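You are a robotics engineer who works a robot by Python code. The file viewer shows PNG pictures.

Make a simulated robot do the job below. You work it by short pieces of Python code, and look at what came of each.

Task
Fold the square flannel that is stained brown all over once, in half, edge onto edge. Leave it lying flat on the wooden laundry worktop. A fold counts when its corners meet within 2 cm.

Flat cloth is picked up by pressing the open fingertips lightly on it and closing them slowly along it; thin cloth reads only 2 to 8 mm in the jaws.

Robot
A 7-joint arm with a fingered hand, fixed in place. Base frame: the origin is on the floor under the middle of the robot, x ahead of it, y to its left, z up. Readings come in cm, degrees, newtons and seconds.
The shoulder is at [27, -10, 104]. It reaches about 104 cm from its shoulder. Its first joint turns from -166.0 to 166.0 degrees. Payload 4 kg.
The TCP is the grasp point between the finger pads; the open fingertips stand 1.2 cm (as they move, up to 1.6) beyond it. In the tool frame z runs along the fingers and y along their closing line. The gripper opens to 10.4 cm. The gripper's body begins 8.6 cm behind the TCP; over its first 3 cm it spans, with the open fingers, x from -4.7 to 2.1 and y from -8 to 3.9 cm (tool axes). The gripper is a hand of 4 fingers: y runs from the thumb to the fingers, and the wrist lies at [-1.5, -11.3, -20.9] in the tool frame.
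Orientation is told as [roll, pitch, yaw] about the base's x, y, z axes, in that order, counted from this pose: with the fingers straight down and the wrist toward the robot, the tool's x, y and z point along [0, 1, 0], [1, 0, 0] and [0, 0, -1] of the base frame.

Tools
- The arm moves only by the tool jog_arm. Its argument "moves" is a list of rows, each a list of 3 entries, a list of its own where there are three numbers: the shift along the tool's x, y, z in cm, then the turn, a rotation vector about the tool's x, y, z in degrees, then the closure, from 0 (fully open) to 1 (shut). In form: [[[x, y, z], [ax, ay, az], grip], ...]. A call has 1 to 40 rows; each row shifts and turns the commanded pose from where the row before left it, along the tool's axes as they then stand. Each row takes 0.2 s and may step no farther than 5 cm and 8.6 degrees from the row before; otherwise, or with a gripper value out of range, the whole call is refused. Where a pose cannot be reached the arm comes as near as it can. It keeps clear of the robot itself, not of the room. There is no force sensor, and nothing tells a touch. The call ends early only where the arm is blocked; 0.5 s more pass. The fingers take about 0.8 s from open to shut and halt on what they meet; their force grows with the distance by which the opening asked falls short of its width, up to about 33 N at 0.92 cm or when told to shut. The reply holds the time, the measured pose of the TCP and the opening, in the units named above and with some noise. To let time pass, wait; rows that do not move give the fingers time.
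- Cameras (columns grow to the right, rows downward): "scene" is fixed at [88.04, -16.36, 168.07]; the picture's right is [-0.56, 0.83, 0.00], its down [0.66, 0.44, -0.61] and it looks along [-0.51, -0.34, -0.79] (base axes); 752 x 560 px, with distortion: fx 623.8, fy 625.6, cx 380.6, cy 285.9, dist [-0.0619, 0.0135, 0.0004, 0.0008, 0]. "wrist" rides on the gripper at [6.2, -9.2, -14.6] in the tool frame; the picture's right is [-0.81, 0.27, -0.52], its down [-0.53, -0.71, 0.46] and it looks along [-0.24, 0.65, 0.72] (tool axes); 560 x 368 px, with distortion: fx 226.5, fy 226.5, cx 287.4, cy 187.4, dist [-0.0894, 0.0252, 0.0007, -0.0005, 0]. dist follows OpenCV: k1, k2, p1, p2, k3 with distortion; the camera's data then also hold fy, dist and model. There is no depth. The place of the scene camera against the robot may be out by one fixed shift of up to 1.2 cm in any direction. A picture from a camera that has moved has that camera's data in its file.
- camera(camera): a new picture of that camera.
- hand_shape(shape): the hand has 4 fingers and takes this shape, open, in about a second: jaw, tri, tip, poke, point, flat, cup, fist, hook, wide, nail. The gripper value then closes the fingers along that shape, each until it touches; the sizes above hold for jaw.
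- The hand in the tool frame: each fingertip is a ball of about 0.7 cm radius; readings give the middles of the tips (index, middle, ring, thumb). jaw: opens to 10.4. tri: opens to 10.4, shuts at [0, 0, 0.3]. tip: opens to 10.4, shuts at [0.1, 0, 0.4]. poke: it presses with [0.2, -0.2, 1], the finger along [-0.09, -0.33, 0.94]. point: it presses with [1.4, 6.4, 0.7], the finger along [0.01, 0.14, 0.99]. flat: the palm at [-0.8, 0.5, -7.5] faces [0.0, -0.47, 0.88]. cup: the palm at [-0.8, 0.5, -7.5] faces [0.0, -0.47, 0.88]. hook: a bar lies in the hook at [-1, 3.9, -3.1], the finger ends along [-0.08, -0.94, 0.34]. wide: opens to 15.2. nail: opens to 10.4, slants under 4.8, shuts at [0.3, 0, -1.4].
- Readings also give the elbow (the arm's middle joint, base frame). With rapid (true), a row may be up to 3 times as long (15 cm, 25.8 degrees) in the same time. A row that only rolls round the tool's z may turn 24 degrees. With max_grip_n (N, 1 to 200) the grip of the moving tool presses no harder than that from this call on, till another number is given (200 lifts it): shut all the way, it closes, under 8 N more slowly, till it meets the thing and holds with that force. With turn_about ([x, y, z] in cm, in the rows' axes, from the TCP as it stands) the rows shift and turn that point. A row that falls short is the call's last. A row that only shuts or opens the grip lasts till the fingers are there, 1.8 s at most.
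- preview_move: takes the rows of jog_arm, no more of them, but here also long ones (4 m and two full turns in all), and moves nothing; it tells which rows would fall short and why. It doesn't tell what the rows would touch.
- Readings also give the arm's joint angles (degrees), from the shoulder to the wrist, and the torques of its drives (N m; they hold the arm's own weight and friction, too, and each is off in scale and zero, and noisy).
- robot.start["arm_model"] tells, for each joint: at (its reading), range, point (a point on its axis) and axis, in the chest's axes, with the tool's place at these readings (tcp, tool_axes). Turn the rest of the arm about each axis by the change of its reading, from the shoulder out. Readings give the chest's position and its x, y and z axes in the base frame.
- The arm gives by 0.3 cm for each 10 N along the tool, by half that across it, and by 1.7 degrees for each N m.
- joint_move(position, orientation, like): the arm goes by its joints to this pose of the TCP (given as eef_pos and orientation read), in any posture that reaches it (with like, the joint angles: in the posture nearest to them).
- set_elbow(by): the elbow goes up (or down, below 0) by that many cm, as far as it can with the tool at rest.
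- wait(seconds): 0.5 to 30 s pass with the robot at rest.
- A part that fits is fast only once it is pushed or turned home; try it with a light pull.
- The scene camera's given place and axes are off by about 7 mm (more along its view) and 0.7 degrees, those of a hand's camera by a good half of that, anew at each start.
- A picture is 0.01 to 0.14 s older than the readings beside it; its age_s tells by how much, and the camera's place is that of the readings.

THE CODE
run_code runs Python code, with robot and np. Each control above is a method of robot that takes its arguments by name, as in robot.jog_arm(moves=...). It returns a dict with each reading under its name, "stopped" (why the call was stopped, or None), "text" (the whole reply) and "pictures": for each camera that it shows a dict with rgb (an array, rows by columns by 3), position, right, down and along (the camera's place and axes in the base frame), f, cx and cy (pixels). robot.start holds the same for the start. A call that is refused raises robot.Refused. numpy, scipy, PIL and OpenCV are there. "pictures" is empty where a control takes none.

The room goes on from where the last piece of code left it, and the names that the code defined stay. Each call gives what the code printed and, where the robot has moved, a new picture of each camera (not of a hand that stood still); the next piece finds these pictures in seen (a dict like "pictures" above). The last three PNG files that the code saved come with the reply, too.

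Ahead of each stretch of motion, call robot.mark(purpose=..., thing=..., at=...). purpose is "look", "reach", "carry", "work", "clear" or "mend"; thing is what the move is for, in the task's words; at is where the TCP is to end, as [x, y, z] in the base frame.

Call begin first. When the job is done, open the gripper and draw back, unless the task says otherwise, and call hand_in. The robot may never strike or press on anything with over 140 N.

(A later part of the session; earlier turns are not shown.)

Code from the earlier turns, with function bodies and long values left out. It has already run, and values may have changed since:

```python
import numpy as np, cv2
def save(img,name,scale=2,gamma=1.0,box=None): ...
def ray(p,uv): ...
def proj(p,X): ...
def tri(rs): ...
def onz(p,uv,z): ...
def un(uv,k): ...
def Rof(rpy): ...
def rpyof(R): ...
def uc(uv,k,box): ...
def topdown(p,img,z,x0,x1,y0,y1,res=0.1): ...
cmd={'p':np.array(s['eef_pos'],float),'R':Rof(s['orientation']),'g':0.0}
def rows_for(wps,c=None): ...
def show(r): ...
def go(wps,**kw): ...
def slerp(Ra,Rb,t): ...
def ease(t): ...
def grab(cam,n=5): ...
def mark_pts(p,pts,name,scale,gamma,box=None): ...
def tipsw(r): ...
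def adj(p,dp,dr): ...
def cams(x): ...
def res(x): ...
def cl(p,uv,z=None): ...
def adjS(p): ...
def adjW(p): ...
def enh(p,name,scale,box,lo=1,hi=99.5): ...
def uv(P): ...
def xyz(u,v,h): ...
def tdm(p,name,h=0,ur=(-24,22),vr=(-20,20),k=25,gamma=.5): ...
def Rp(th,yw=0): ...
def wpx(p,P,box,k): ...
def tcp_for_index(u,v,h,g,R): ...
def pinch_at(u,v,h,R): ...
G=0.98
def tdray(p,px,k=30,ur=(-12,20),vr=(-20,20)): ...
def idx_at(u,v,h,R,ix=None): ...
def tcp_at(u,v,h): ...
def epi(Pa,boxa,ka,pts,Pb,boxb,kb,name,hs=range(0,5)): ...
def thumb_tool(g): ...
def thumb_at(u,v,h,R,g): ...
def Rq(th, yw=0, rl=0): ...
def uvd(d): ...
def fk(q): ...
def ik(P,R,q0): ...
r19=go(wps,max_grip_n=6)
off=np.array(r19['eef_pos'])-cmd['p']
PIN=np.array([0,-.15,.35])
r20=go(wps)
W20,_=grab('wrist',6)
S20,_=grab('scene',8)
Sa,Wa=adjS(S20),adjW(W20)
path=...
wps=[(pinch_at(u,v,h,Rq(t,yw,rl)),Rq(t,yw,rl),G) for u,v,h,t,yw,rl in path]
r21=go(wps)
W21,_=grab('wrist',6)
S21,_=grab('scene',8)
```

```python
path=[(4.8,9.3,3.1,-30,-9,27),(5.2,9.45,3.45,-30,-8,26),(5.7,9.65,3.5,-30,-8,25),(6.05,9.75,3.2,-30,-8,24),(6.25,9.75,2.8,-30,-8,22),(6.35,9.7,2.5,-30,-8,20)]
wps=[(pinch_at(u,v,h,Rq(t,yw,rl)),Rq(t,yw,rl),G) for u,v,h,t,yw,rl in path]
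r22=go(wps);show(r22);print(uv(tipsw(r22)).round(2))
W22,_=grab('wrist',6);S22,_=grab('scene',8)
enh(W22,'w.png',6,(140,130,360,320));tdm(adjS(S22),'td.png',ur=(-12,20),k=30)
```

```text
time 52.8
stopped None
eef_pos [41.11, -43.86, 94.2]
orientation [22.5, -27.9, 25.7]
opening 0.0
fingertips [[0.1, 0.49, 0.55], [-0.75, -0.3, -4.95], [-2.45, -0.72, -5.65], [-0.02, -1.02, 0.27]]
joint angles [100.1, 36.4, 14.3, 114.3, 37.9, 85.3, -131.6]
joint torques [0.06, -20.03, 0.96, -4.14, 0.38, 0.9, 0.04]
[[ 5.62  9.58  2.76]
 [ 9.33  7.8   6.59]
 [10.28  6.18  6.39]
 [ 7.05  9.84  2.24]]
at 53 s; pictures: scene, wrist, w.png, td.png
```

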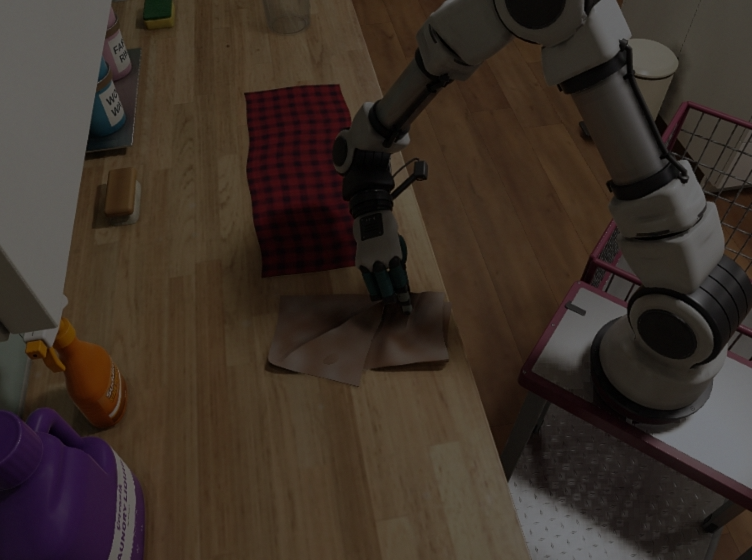

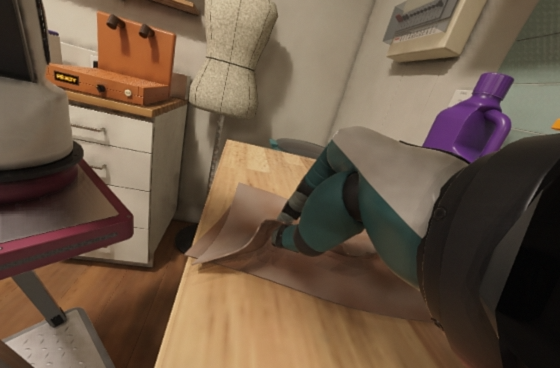

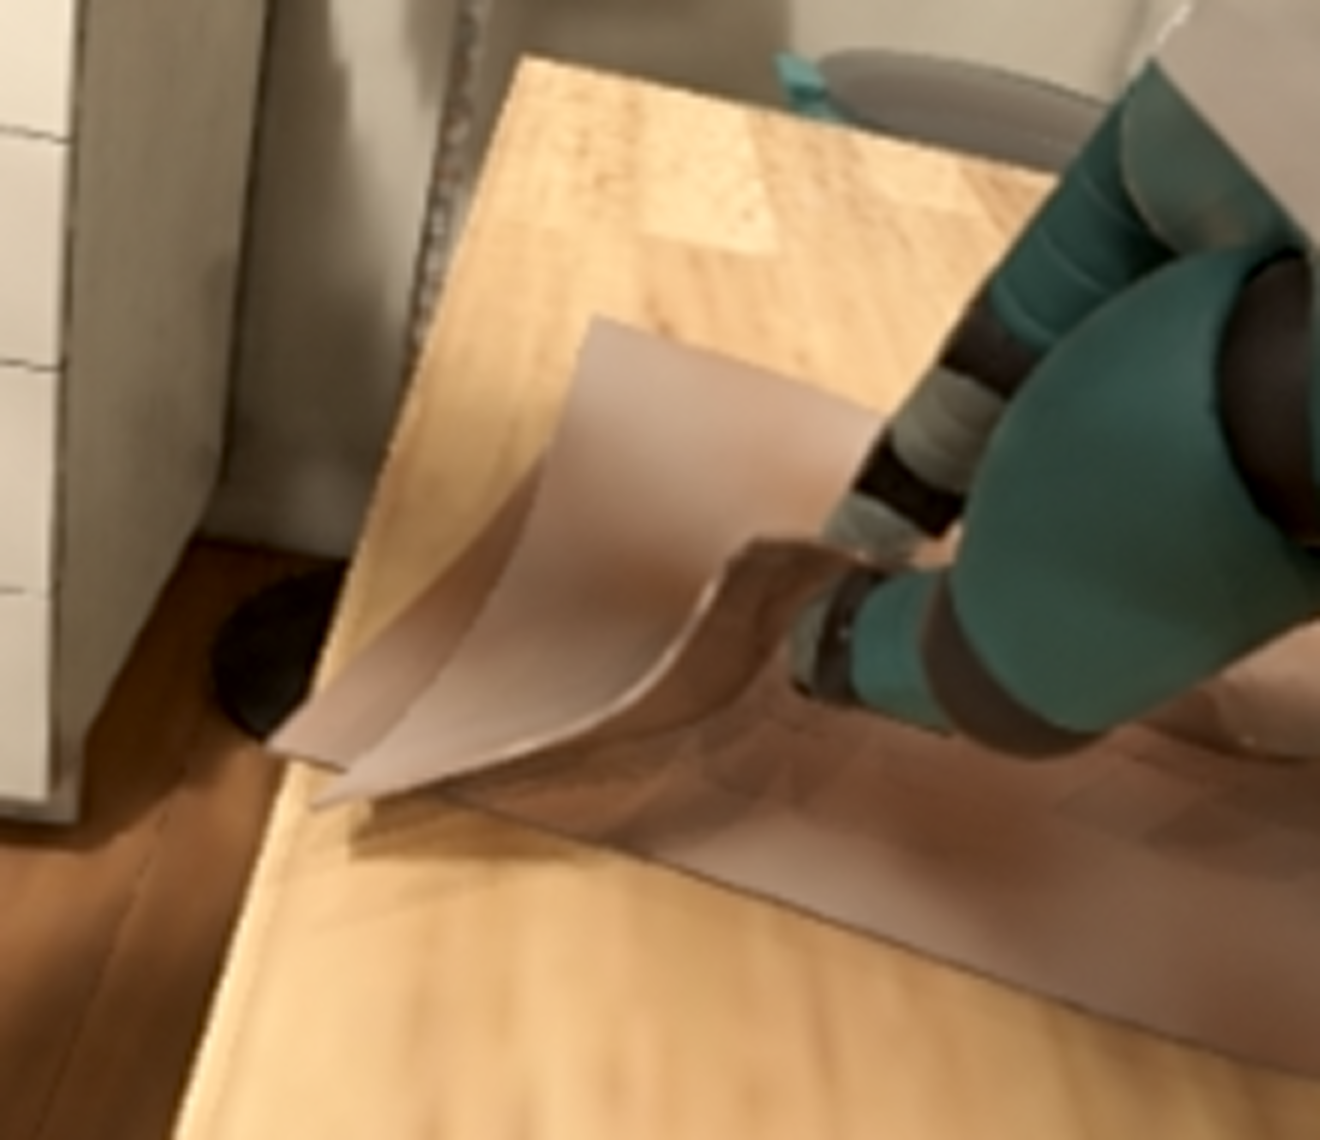

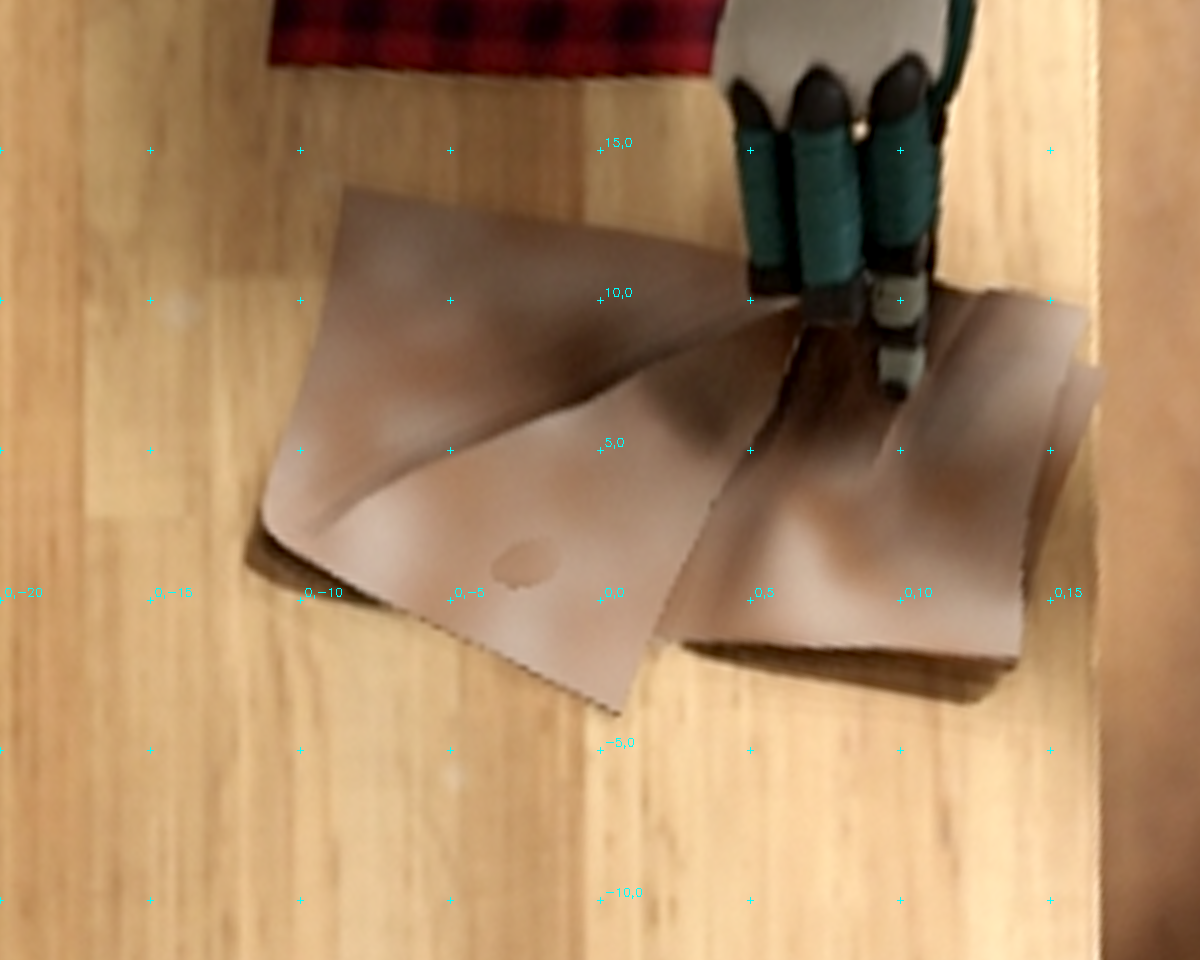

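```python
path=[(6.45,9.62,2.25,-30,-8,17,G),(6.55,9.5,1.95,-30,-8,13,G),(6.65,9.35,1.7,-30,-8,9,G),(6.7,9.3,1.6,-30,-8,7,G),
      (6.9,9.3,1.72,-30,-8,6,.91),(7.5,9.35,2.0,-29,-8,5,.84),(8.5,9.45,2.35,-28,-7,4,.79),(9.8,9.55,2.9,-26,-6,3,.75),(11.0,9.6,3.9,-22,-4,2,.71),(11.6,9.6,5.3,-17,-2,1,.67),(11.6,9.6,6.6,-12,0,0,.63),(11.3,9.6,7.2,-10,0,0,.63)]
wps=[(pinch_at(u,v,h,Rq(t,yw,rl)),Rq(t,yw,rl),g) for u,v,h,t,yw,rl,g in path]
r23=go(wps);show(r23)
W23,_=grab('wrist',6);S23,_=grab('scene',8)
enh(W23,'w.png',6,(140,110,360,300));tdm(adjS(S23),'td.png',ur=(-12,20),k=30)
```

```text
time 55.6
stopped None
eef_pos [37.75, -47.25, 98.79]
orientation [-0.2, -9.9, 44.6]
opening 3.72
fingertips [[0.02, 2.58, 0.39], [-0.74, -0.29, -4.7], [-2.48, -0.7, -5.48], [0.0, -2.71, 0.31]]
joint angles [101.6, 22.3, 15.5, 114.3, 28.9, 79.0, -145.1]
joint torques [-0.13, -16.08, 0.4, -5.81, 0.54, 0.8, 0.12]
at 56 s; pictures: scene, wrist, w.png, td.png
```

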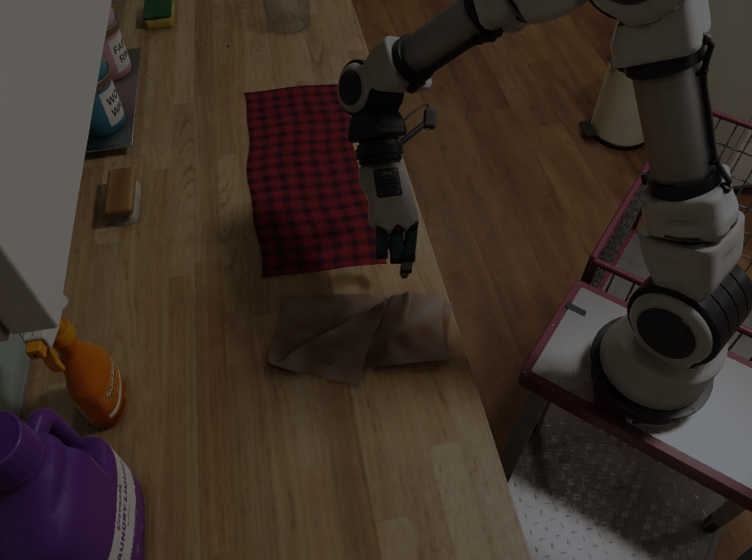

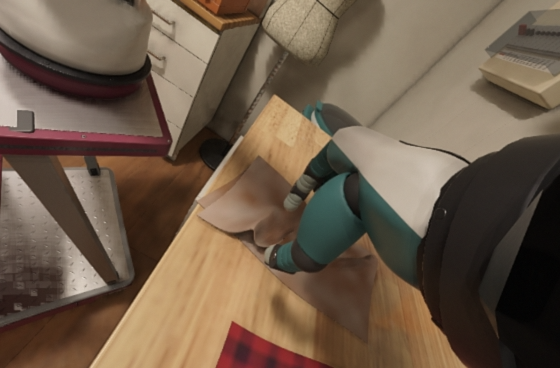

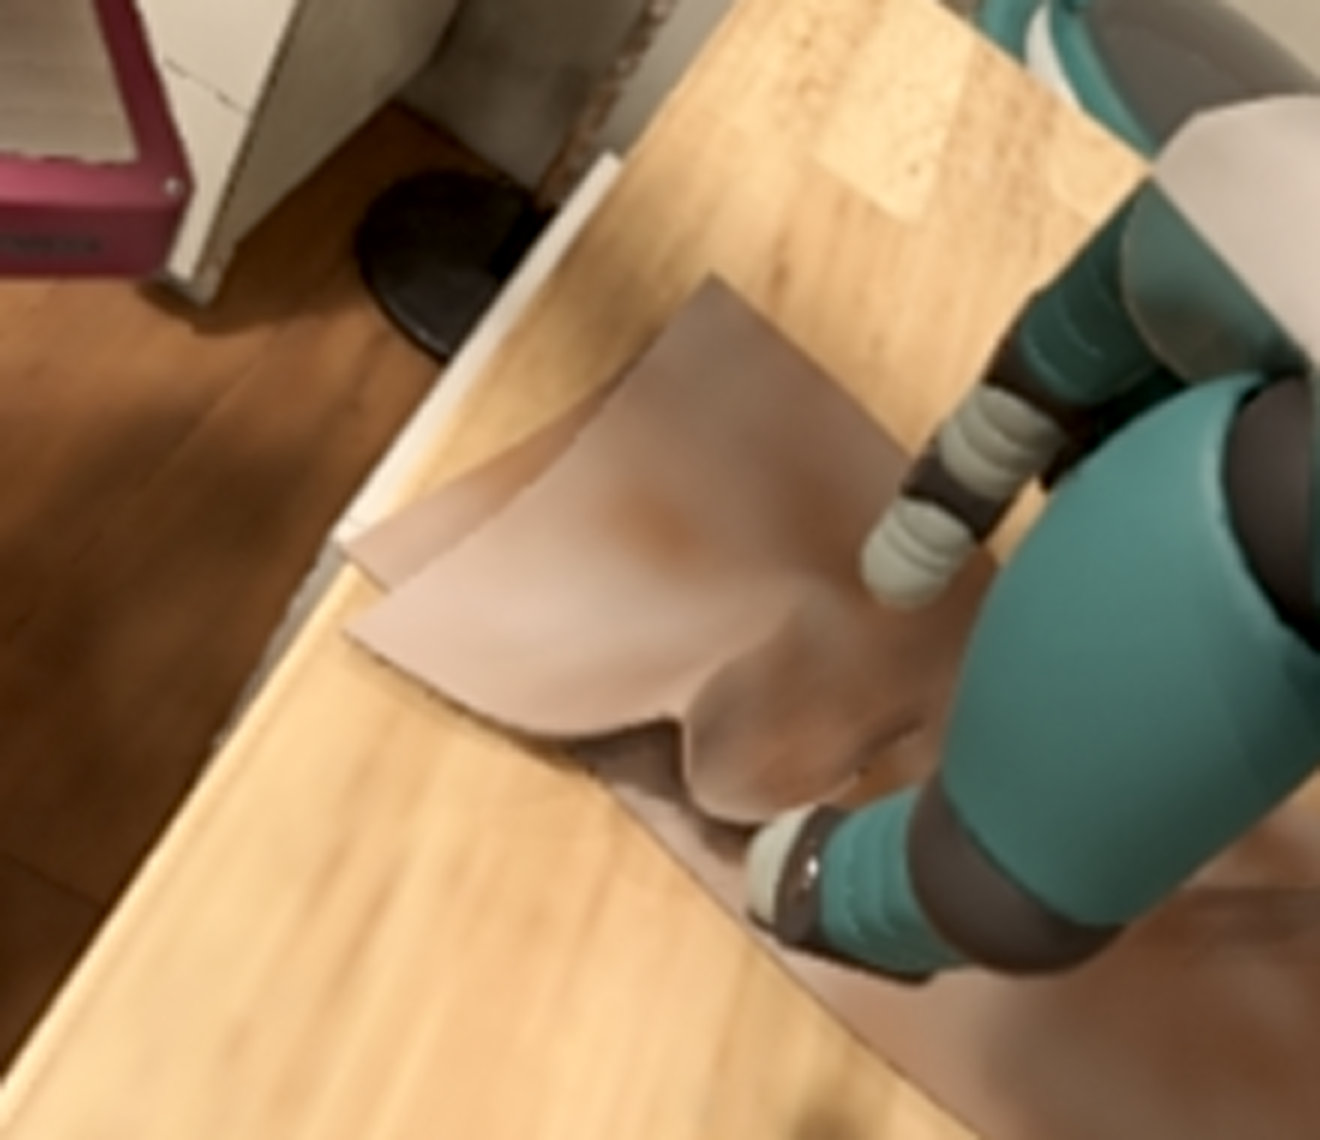

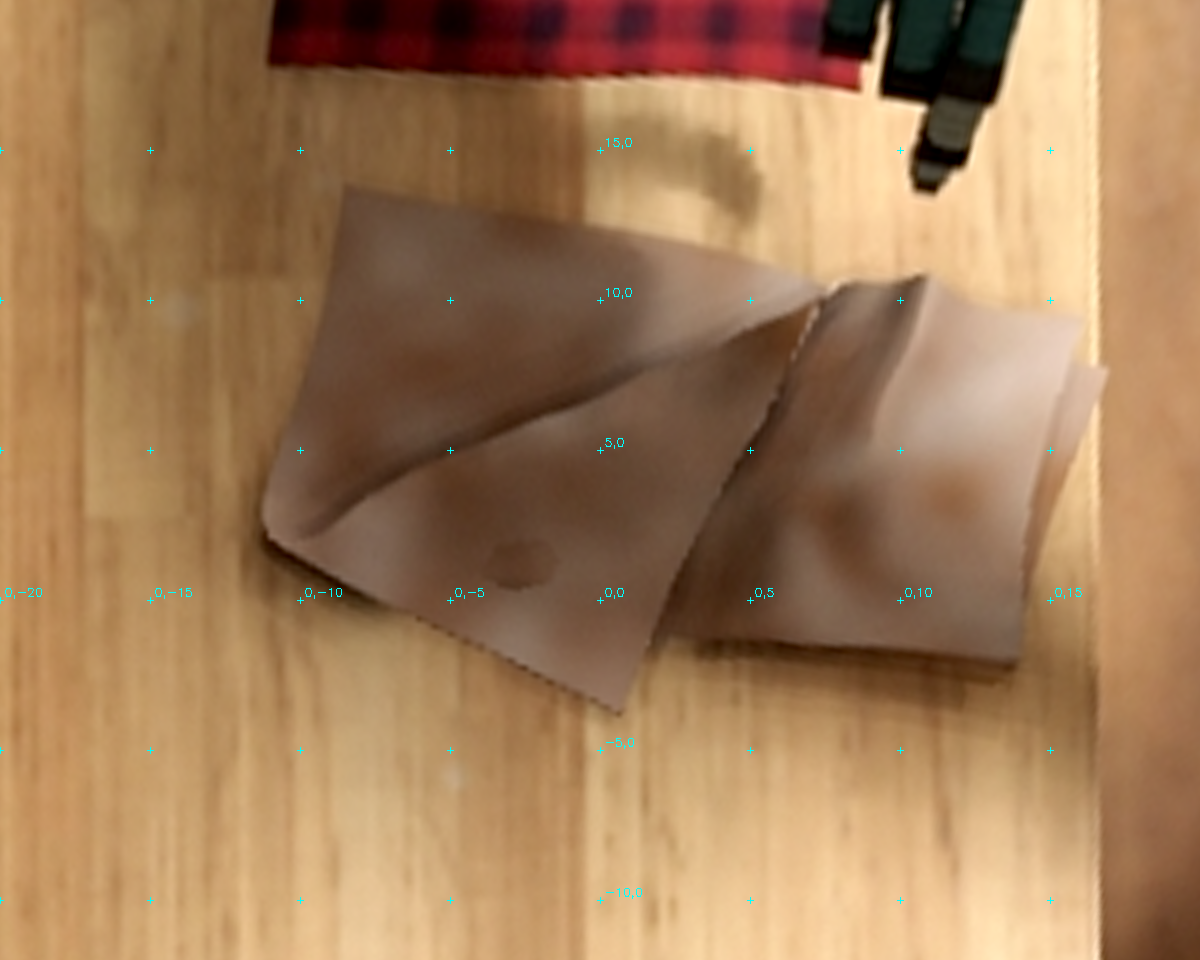

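```python
handpoly=np.array([(283,200),(290,185),(310,155),(335,130),(360,125),(400,142),(470,163),(500,150),(560,135),(560,368),(465,368),(420,288),(385,262),(366,235),(325,268),(290,276),(265,265),(265,248),(295,240),(302,215),(300,205),(290,213)],np.int32)
Wr=adjW(W23);Rr=Rof(r23['orientation']);pr=np.array(r23['eef_pos'])
def wcam(P,R):
    q=dict(Wr);T=R@Rr.T
    q['position']=P+T@(Wr['position']-pr)
    for k in('right','down','along'): q[k]=T@Wr[k]
    return q
pts=[(-3.8,.7,0),(-1.2,2,.8),(1.5,3.1,1.2),(4,4.5,1.5),(-2.3,-2.3,.5),(-.6,-5.8,1.2)]
q=r23['joint angles']
for u,v,h,th,yw in [(-1,0,8,20,40),(-2,-1,7,25,40),(-3,-2,7,25,40),(-1,0,6,30,55),(0,-1,6,30,60),(-2,-2,7,15,30),(0,2,3,30,62),(-3,0,3,30,20),(12,-7,2.5,-25,20),(12,-7,2.5,-25,60),(5,-4,9,0,45),(5,-4,9,0,62)]:
    R=Rq(th,yw);P=xyz(u,v,h);w=proj(wcam(P,R),np.array([xyz(*p) for p in pts]))
    print((u,v,h,th,yw),[int(-cv2.pointPolygonTest(handpoly,(float(a),float(b)),True)) for a,b in w],ik(P,R,q).round(0))
enh(S23,'s.png',9,(260,285,420,400))
```

```text
(-1, 0, 8, 20, 40) [13, 31, 52, 77, 1, 10] [  77.   18.   26.  113.    4.   63. -138.]
(-2, -1, 7, 25, 40) [12, 35, 63, 93, 11, 6] [  73.   18.   25.  114.    1.   58. -134.]
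(-3, -2, 7, 25, 40) [22, 47, 76, 107, 19, 10] [  72.   19.   25.  113.    1.   58. -133.]
(-1, 0, 6, 30, 55) [0, 14, 40, 69, 2, 10] [  75.   16.   27.  120.   -4.   52. -145.]
(0, -1, 6, 30, 60) [0, 5, 32, 61, 8, 0] [  76.   17.   27.  118.   -6.   53. -150.]
(-2, -2, 7, 15, 30) [26, 49, 72, 101, 13, 5] [  75.   22.   23.  109.   10.   65. -132.]
(0, 2, 3, 30, 62) [-13, 10, 24, 49, -4, 37] [  77.   16.   27.  125.   -6.   47. -153.]
(-3, 0, 3, 30, 20) [12, 32, 53, 88, -4, 14] [  66.   18.   19.  120.    1.   45. -113.]
(12, -7, 2.5, -25, 20) [29, 42, 56, 74, 11, -11] [  88.   54.   19.   73.   25.  103. -140.]
(12, -7, 2.5, -25, 60) [-27, -19, -14, 5, -28, -9] [  76.   60.   18.   60.   -0.  122. -162.]
(5, -4, 9, 0, 45) [-1, 12, 32, 55, 10, -10] [  79.   34.   22.   90.    7.   90. -149.]
(5, -4, 9, 0, 62) [1, 1, 15, 36, 0, -9] [  77.   35.   24.   89.   -1.   94. -159.]
at 56 s; pictures: s.png
```

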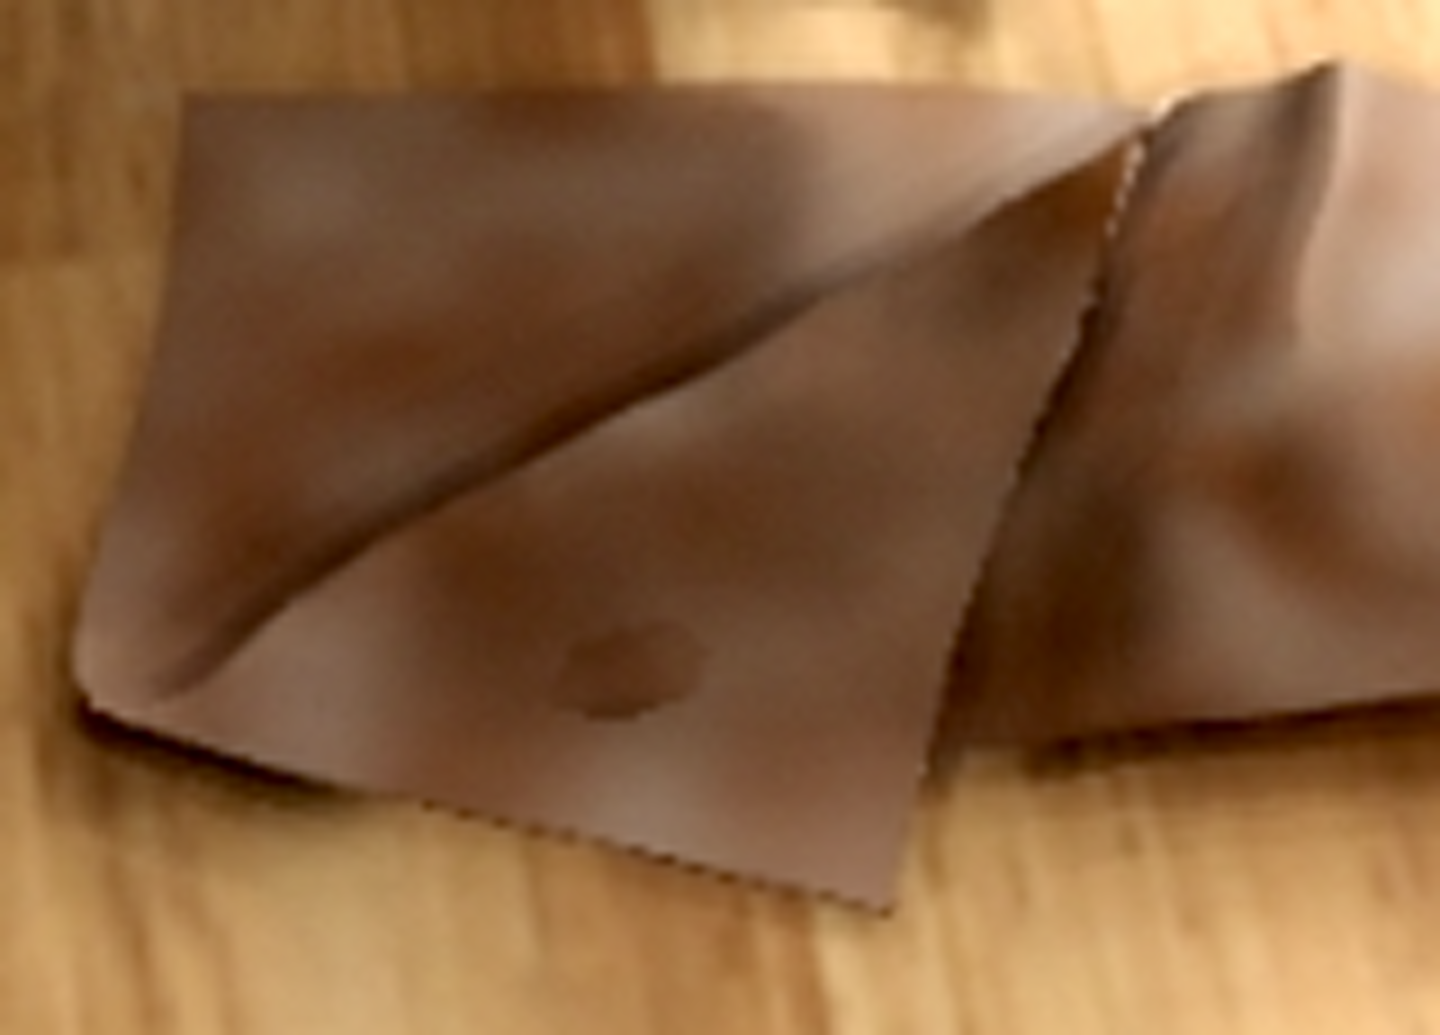

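```python
off=np.array(r23['eef_pos'])-cmd['p'];print(off)
def glide(P1,R1,g1,N,lift=0,gs=None):
    p0,Ra,g0=cmd['p'].copy(),cmd['R'].copy(),cmd['g'];w=[]
    for i in range(1,N+1):
        t=ease(i/N)
        w.append((p0+(P1-p0)*t+[0,0,lift*4*t*(1-t)],slerp(Ra,R1,t),g0+(g1-g0)*t))
    return w
robot.mark(purpose='reach',thing='brown stained flannel: folded-back corner',at=xyz(0,2,3).tolist())
wps=glide(tcp_at(-1,-0.5,7),Rq(22,47),.63,12,lift=1)
r24=go(wps);show(r24)
W24,_=grab('wrist',8)
Wa,Sa=adjW(W24),adjS(S23)
sp=[(893,912),(920,780),(950,680),(985,565),(1030,440),(1085,320),(1135,150),(700,862),(450,812),(300,782),(150,730),(630,670)]
epi(Sa,(260,285),9,sp,Wa,(170,160,400,340),6,'epi.png',hs=[0,1,2,3])
enh(W24,'w.png',6,(170,160,400,340))
```

```text
[-0.04234238  0.14577666  0.11502843]
time 58.4
stopped None
eef_pos [53.3, -45.73, 98.43]
orientation [-0.2, 22.1, 91.4]
opening 3.72
fingertips [[0.02, 2.58, 0.39], [-0.74, -0.29, -4.7], [-2.48, -0.7, -5.48], [0.0, -2.71, 0.31]]
joint angles [75.5, 18.0, 25.6, 114.0, 1.8, 61.4, -142.7]
joint torques [-0.59, -14.85, 0.67, -7.08, 0.09, 0.24, 0.09]
0 (893, 912) [[-3.8, 0.7], [-4.3, 0.7], [-4.9, 0.6], [-5.4, 0.5]]
1 (920, 780) [[-1.6, 1.5], [-2.2, 1.5], [-2.7, 1.4], [-3.3, 1.3]]
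2 (950, 680) [[0.1, 2.3], [-0.5, 2.2], [-1.1, 2.1], [-1.7, 2.0]]
3 (985, 565) [[2.1, 3.2], [1.4, 3.1], [0.8, 3.0], [0.2, 2.9]]
4 (1030, 440) [[4.3, 4.4], [3.6, 4.2], [3.0, 4.1], [2.3, 4.0]]
5 (1085, 320) [[6.4, 5.7], [5.7, 5.5], [5.1, 5.4], [4.4, 5.3]]
6 (1135, 150) [[9.6, 7.1], [8.9, 7.0], [8.2, 6.9], [7.5, 6.7]]
7 (700, 862) [[-2.4, -2.0], [-3.0, -2.1], [-3.5, -2.1], [-4.1, -2.1]]
8 (450, 812) [[-0.8, -5.7], [-1.4, -5.7], [-2.0, -5.7], [-2.5, -5.7]]
9 (300, 782) [[0.2, -8.0], [-0.4, -7.9], [-1.0, -7.9], [-1.6, -7.8]]
10 (150, 730) [[1.5, -10.2], [0.9, -10.1], [0.3, -10.0], [-0.3, -9.9]]
11 (630, 670) [[1.2, -2.6], [0.6, -2.6], [-0.0, -2.7], [-0.6, -2.7]]
at 58 s; pictures: scene, wrist, epi.png, w.png
```

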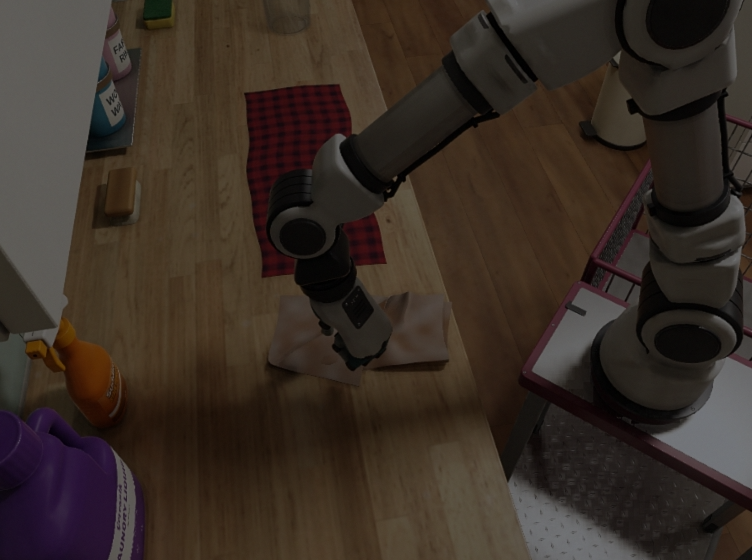

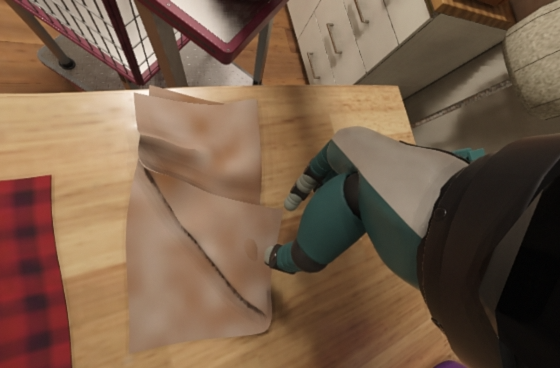

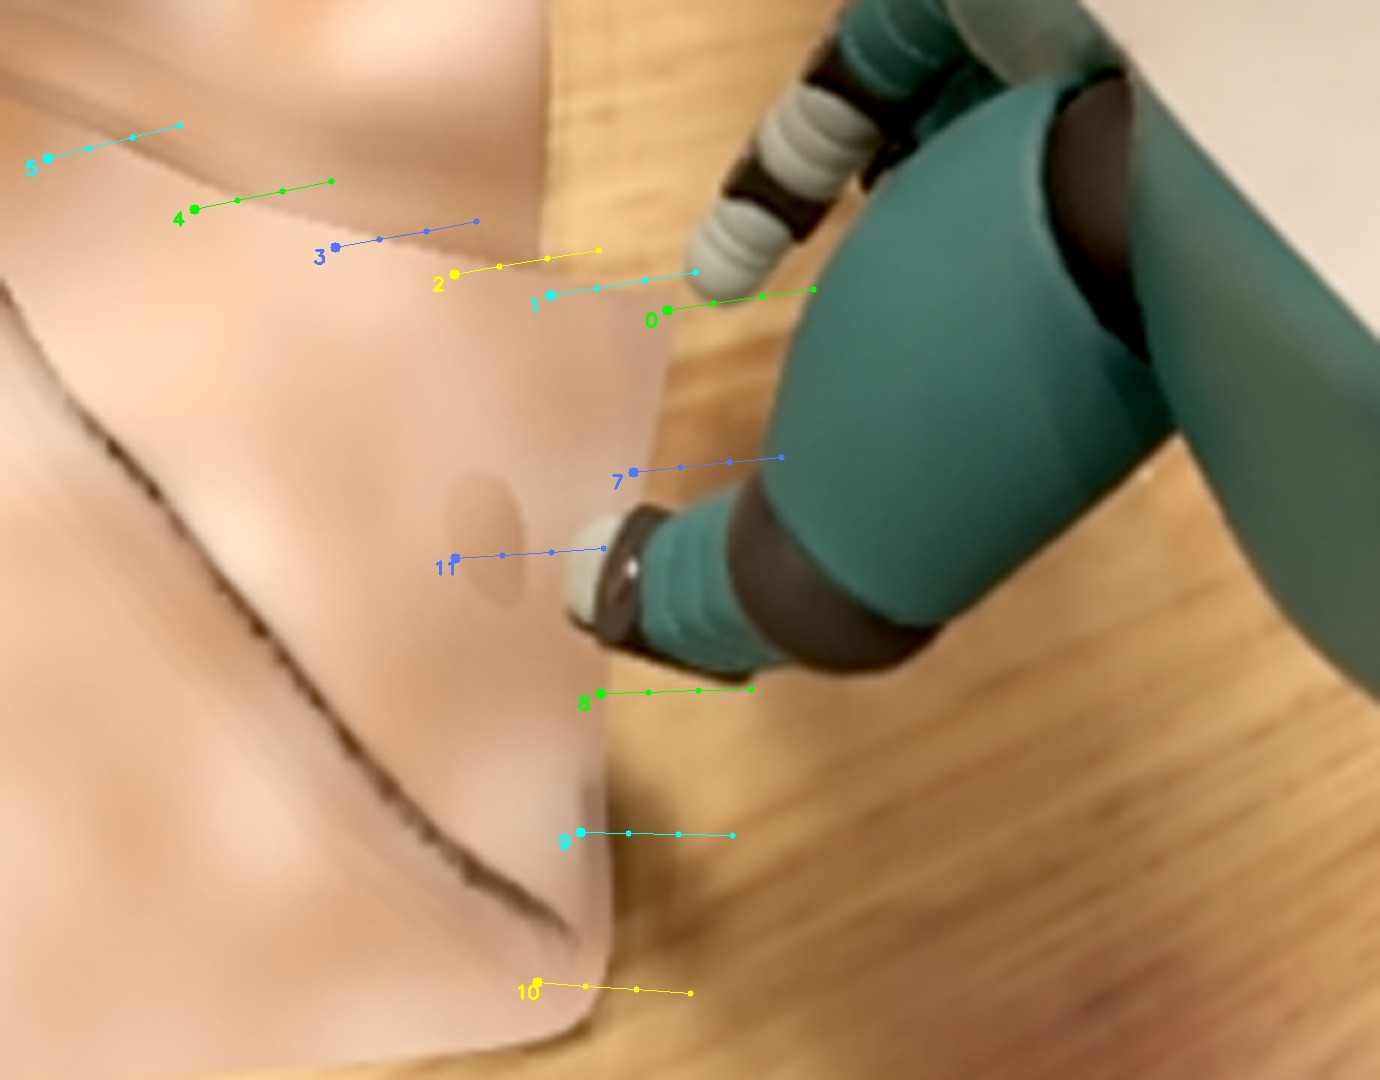

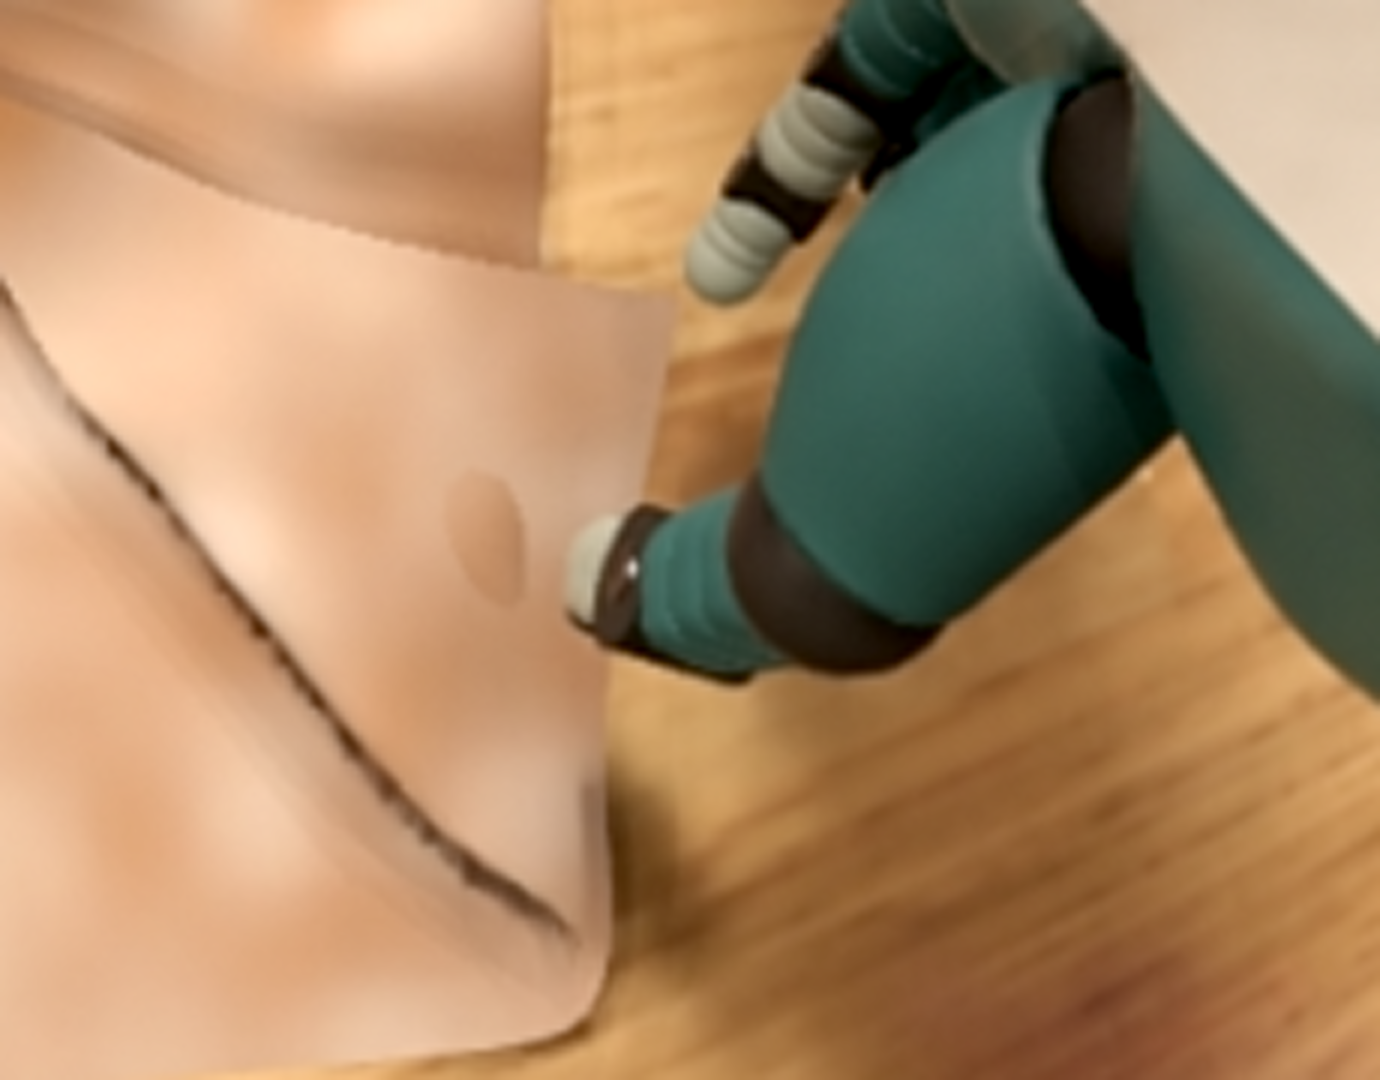

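```python
off=np.array(r24['eef_pos'])-cmd['p'];print(off)
def two_tips(I,T):
    I=np.array(I,float);T=np.array(T,float);d=T-I;L=np.linalg.norm(d)
    g=float(np.clip(1-(L-1.42)/10.4,0,0.98))
    yw=np.degrees(np.arctan2(-d[1],d[0]));th=np.degrees(np.arcsin(d[2]/L)-np.arcsin(.1/L))
    R=Rq(th,yw)
    return (xyz(*I)-R@np.array([.02,.66+5.2*(1-g),.4])-off,R,g)
bis=np.array([.95,-.31]);Dc=np.array([-3.85,.8])
I0=np.r_[Dc+1.0*bis,.55];T0=np.r_[Dc+7.5*bis,1.2]
P1,R1,g1=two_tips(I0,T0);print(uv(P1+off),rpyof(R1),g1)
robot.mark(purpose='reach',thing='brown stained flannel: folded-back corner',at=(P1+off).tolist())
p0,Ra,g0=cmd['p'].copy(),cmd['R'].copy(),cmd['g'];wps=[]
for a,b,g in [(.08,.04,.63),(.28,.15,.59),(.54,.33,.55),(.79,.54,g1),(.95,.73,g1),(1,.88,g1),(1,.96,g1),(1,1,g1)]:
    wps.append((p0+(P1-p0)*[a,a,b],slerp(Ra,R1,a),g))
r25=go(wps);show(r25);print(uv(tipsw(r25)).round(2),np.array(r25['eef_pos'])-cmd['p'])
W25,_=grab('wrist',6);S25,_=grab('scene',6)
enh(W25,'w.png',7,(190,140,370,310));tdm(adjS(S25),'td.png',ur=(-12,20),k=30)
```

```text
[-0.10462049  0.21711461  0.28930478]
[ 0.10623896 -0.51202113  1.21956998] [ 0.          4.83682648 62.80829892] 0.5088567149502721
Traceback (most recent call last):
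  File "code43", line 16, in <module>
    r25=go(wps);show(r25);print(uv(tipsw(r25)).round(2),np.array(r25['eef_pos'])-cmd['p'])
  File "code4", line 13, in go
    r=robot.jog_arm(moves=rows_for(wps),**kw)
Refused: row 3 steps farther than a row can; nothing moved
at 58 s; pictures: scene, wrist
```

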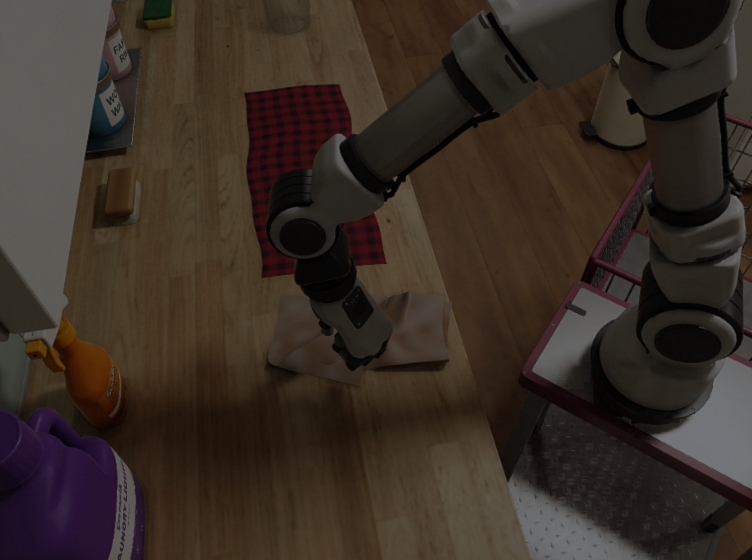

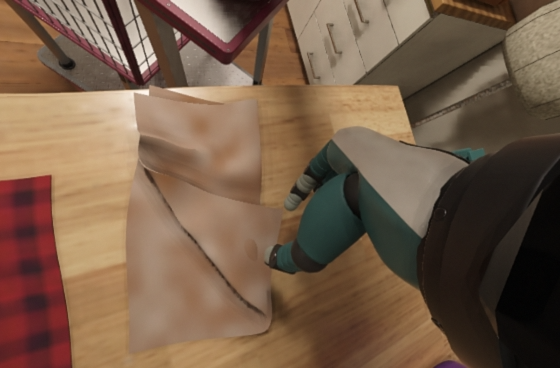

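```python
off=np.array([-.08,.2,.24])
P1,R1,g1=two_tips(I0,T0)
wps=[]
for a,b,g in [(.06,.03,.63),(.21,.11,.59),(.41,.24,.55),(.62,.41,g1),(.81,.59,g1),(.95,.76,g1),(1,.89,g1),(1,.965,g1),(1,1,g1)]:
    wps.append((p0+(P1-p0)*[a,a,b],slerp(Ra,R1,a),g))
r25=go(wps);show(r25);print(uv(tipsw(r25)).round(2),np.array(r25['eef_pos'])-cmd['p'])
W25,_=grab('wrist',6);S25,_=grab('scene',6)
enh(W25,'w.png',7,(190,140,370,310));tdm(adjS(S25),'td.png',ur=(-12,20),k=30)
```

```text
time 60.5
stopped None
eef_pos [52.51, -46.63, 92.6]
orientation [0.0, 4.8, 62.8]
opening 4.98
fingertips [[0.01, 3.19, 0.42], [-0.74, -0.29, -4.7], [-2.48, -0.7, -5.48], [0.0, -3.33, 0.27]]
joint angles [82.6, 28.8, 23.8, 111.4, 17.8, 61.1, -133.9]
joint torques [-0.76, -16.58, 1.05, -5.58, 0.17, 0.04, 0.08]
[[-2.8   0.5   0.66]
 [-0.14 -1.16  6.05]
 [-0.35 -2.92  6.86]
 [ 3.36 -1.52  1.35]] [-0.15491374  0.15849346  0.36470637]
at 61 s; pictures: scene, wrist, w.png, td.png
```

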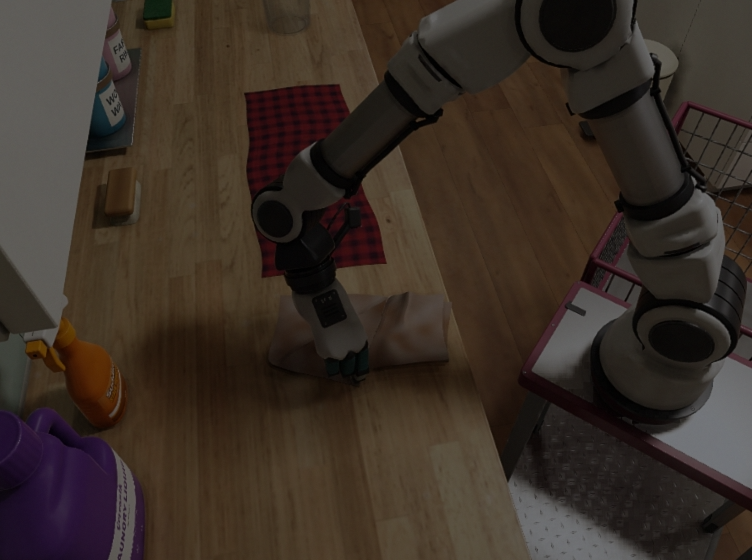

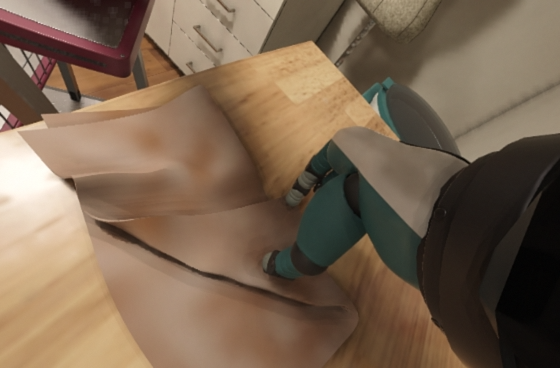

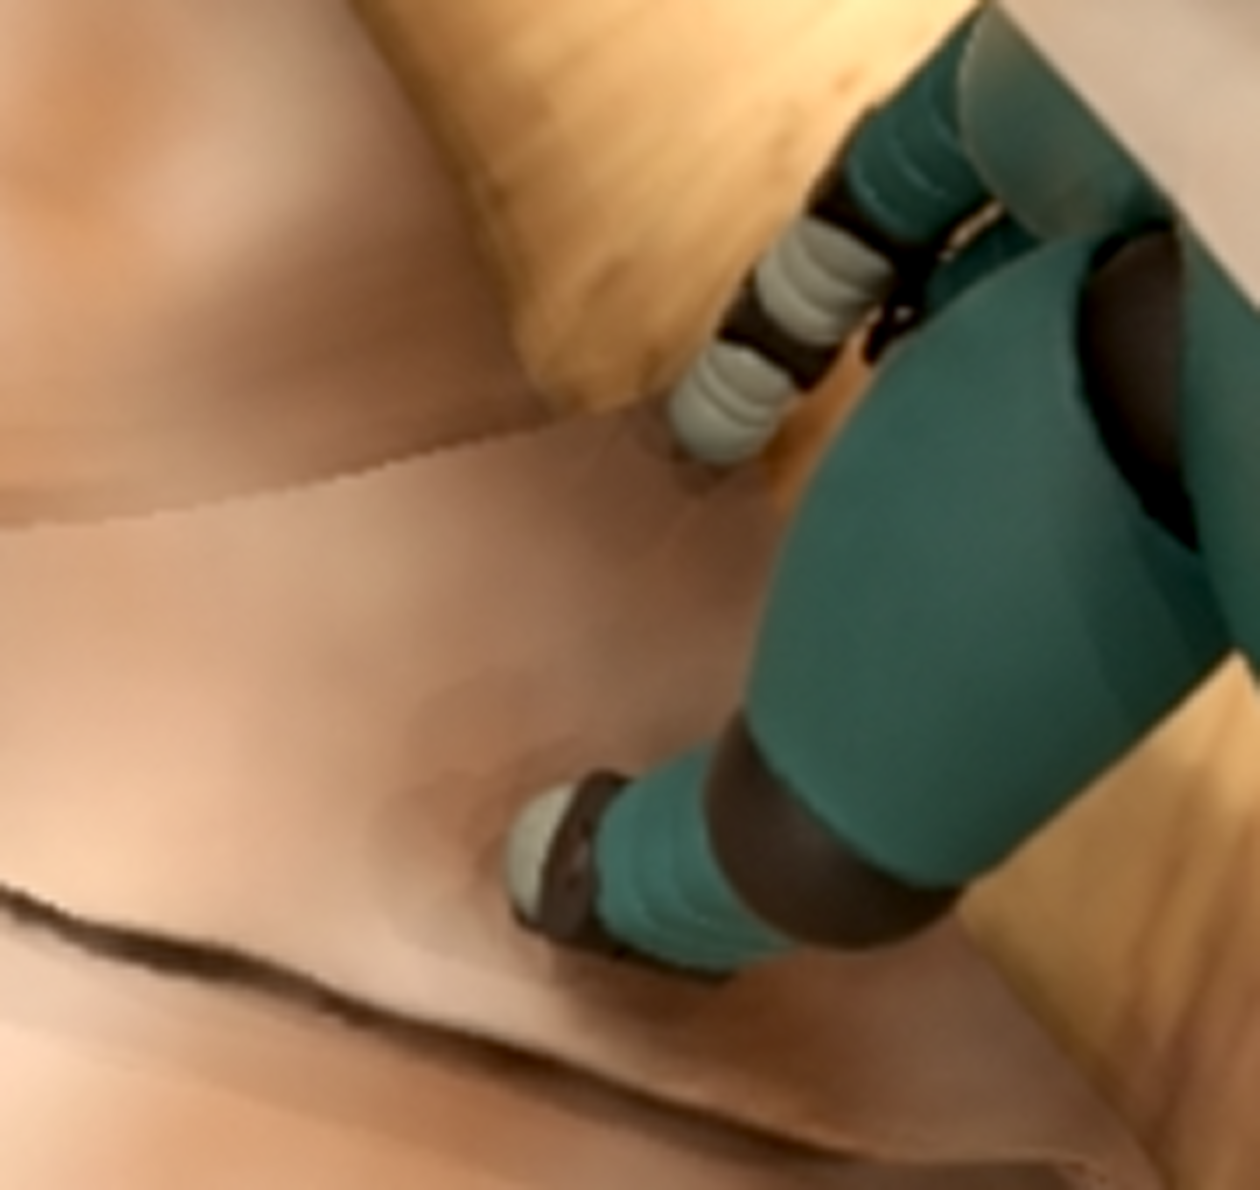

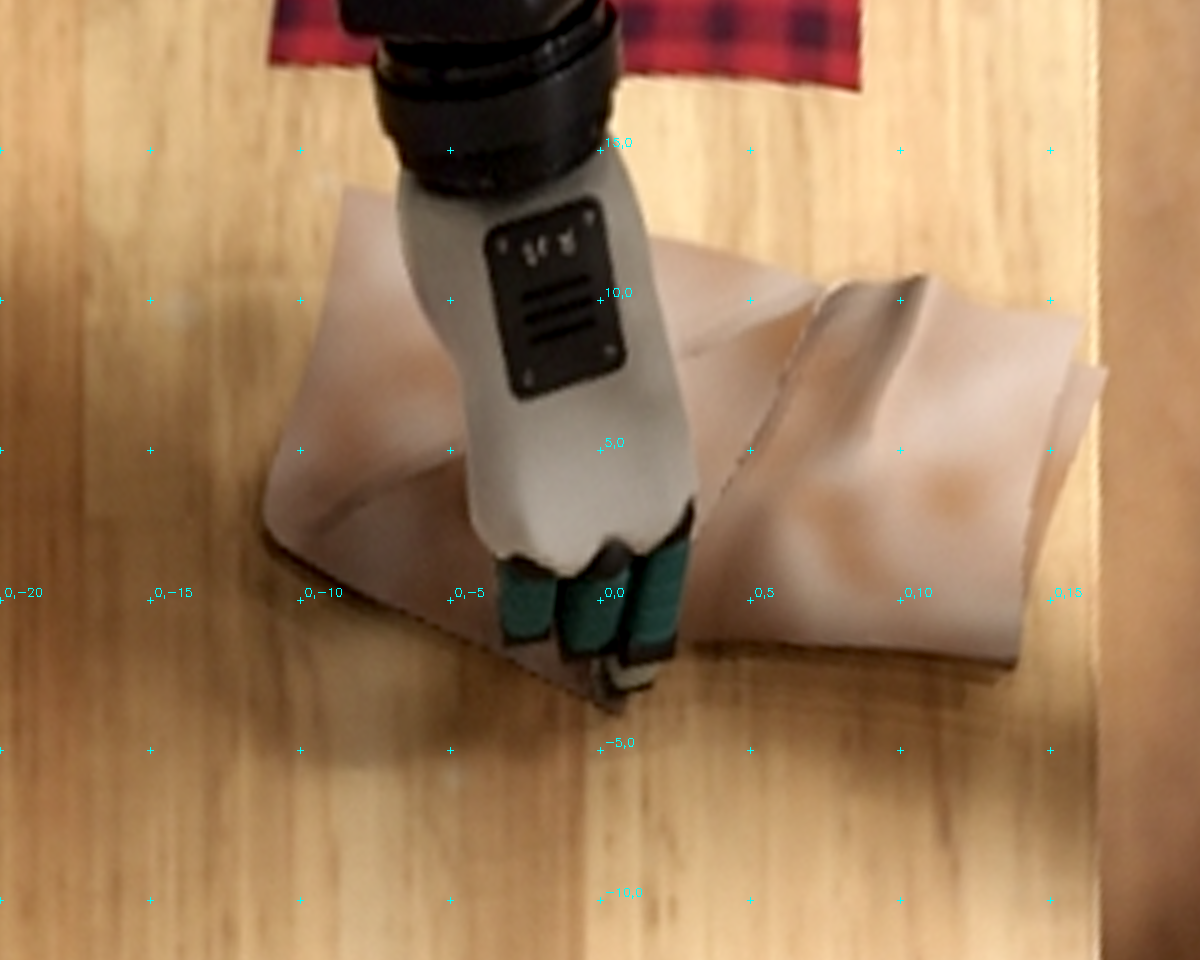

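```python
robot.mark(purpose='work',thing='brown stained flannel: pinch the folded-back corner',at=xyz(-.5,-.2,1.2).tolist())
wps=[two_tips(np.r_[Dc+a*bis,.55],np.r_[Dc+7.5*bis,h]) for a,h in [(1.35,1.1),(1.7,1.05),(2.05,1.05),(2.4,1.05)]]
r26=go(wps);show(r26);print(uv(tipsw(r26)).round(2),np.array(r26['eef_pos'])-cmd['p'])
W26,_=grab('wrist',6);S26,_=grab('scene',6)
enh(W26,'w.png',7,(190,140,370,310));tdm(adjS(S26),'td.png',ur=(-12,20),k=30)
```

```text
time 61.8
stopped None
eef_pos [52.15, -47.19, 92.37]
orientation [-0.2, 4.8, 62.8]
opening 3.02
fingertips [[0.09, 1.89, 0.26], [-0.97, -0.34, -5.44], [-2.6, -0.57, -6.17], [0.11, -1.96, 0.25]]
joint angles [83.0, 29.2, 23.5, 110.8, 17.6, 61.4, -134.4]
joint torques [-0.41, -18.39, 1.56, -5.72, 0.29, 0.43, 0.07]
[[-0.9   0.03  0.7 ]
 [ 0.43 -1.5   6.57]
 [ 0.09 -3.1   7.32]
 [ 2.75 -1.14  1.03]] [-0.19424196  0.22267563  0.2092189 ]
at 62 s; pictures: scene, wrist, w.png, td.png
```

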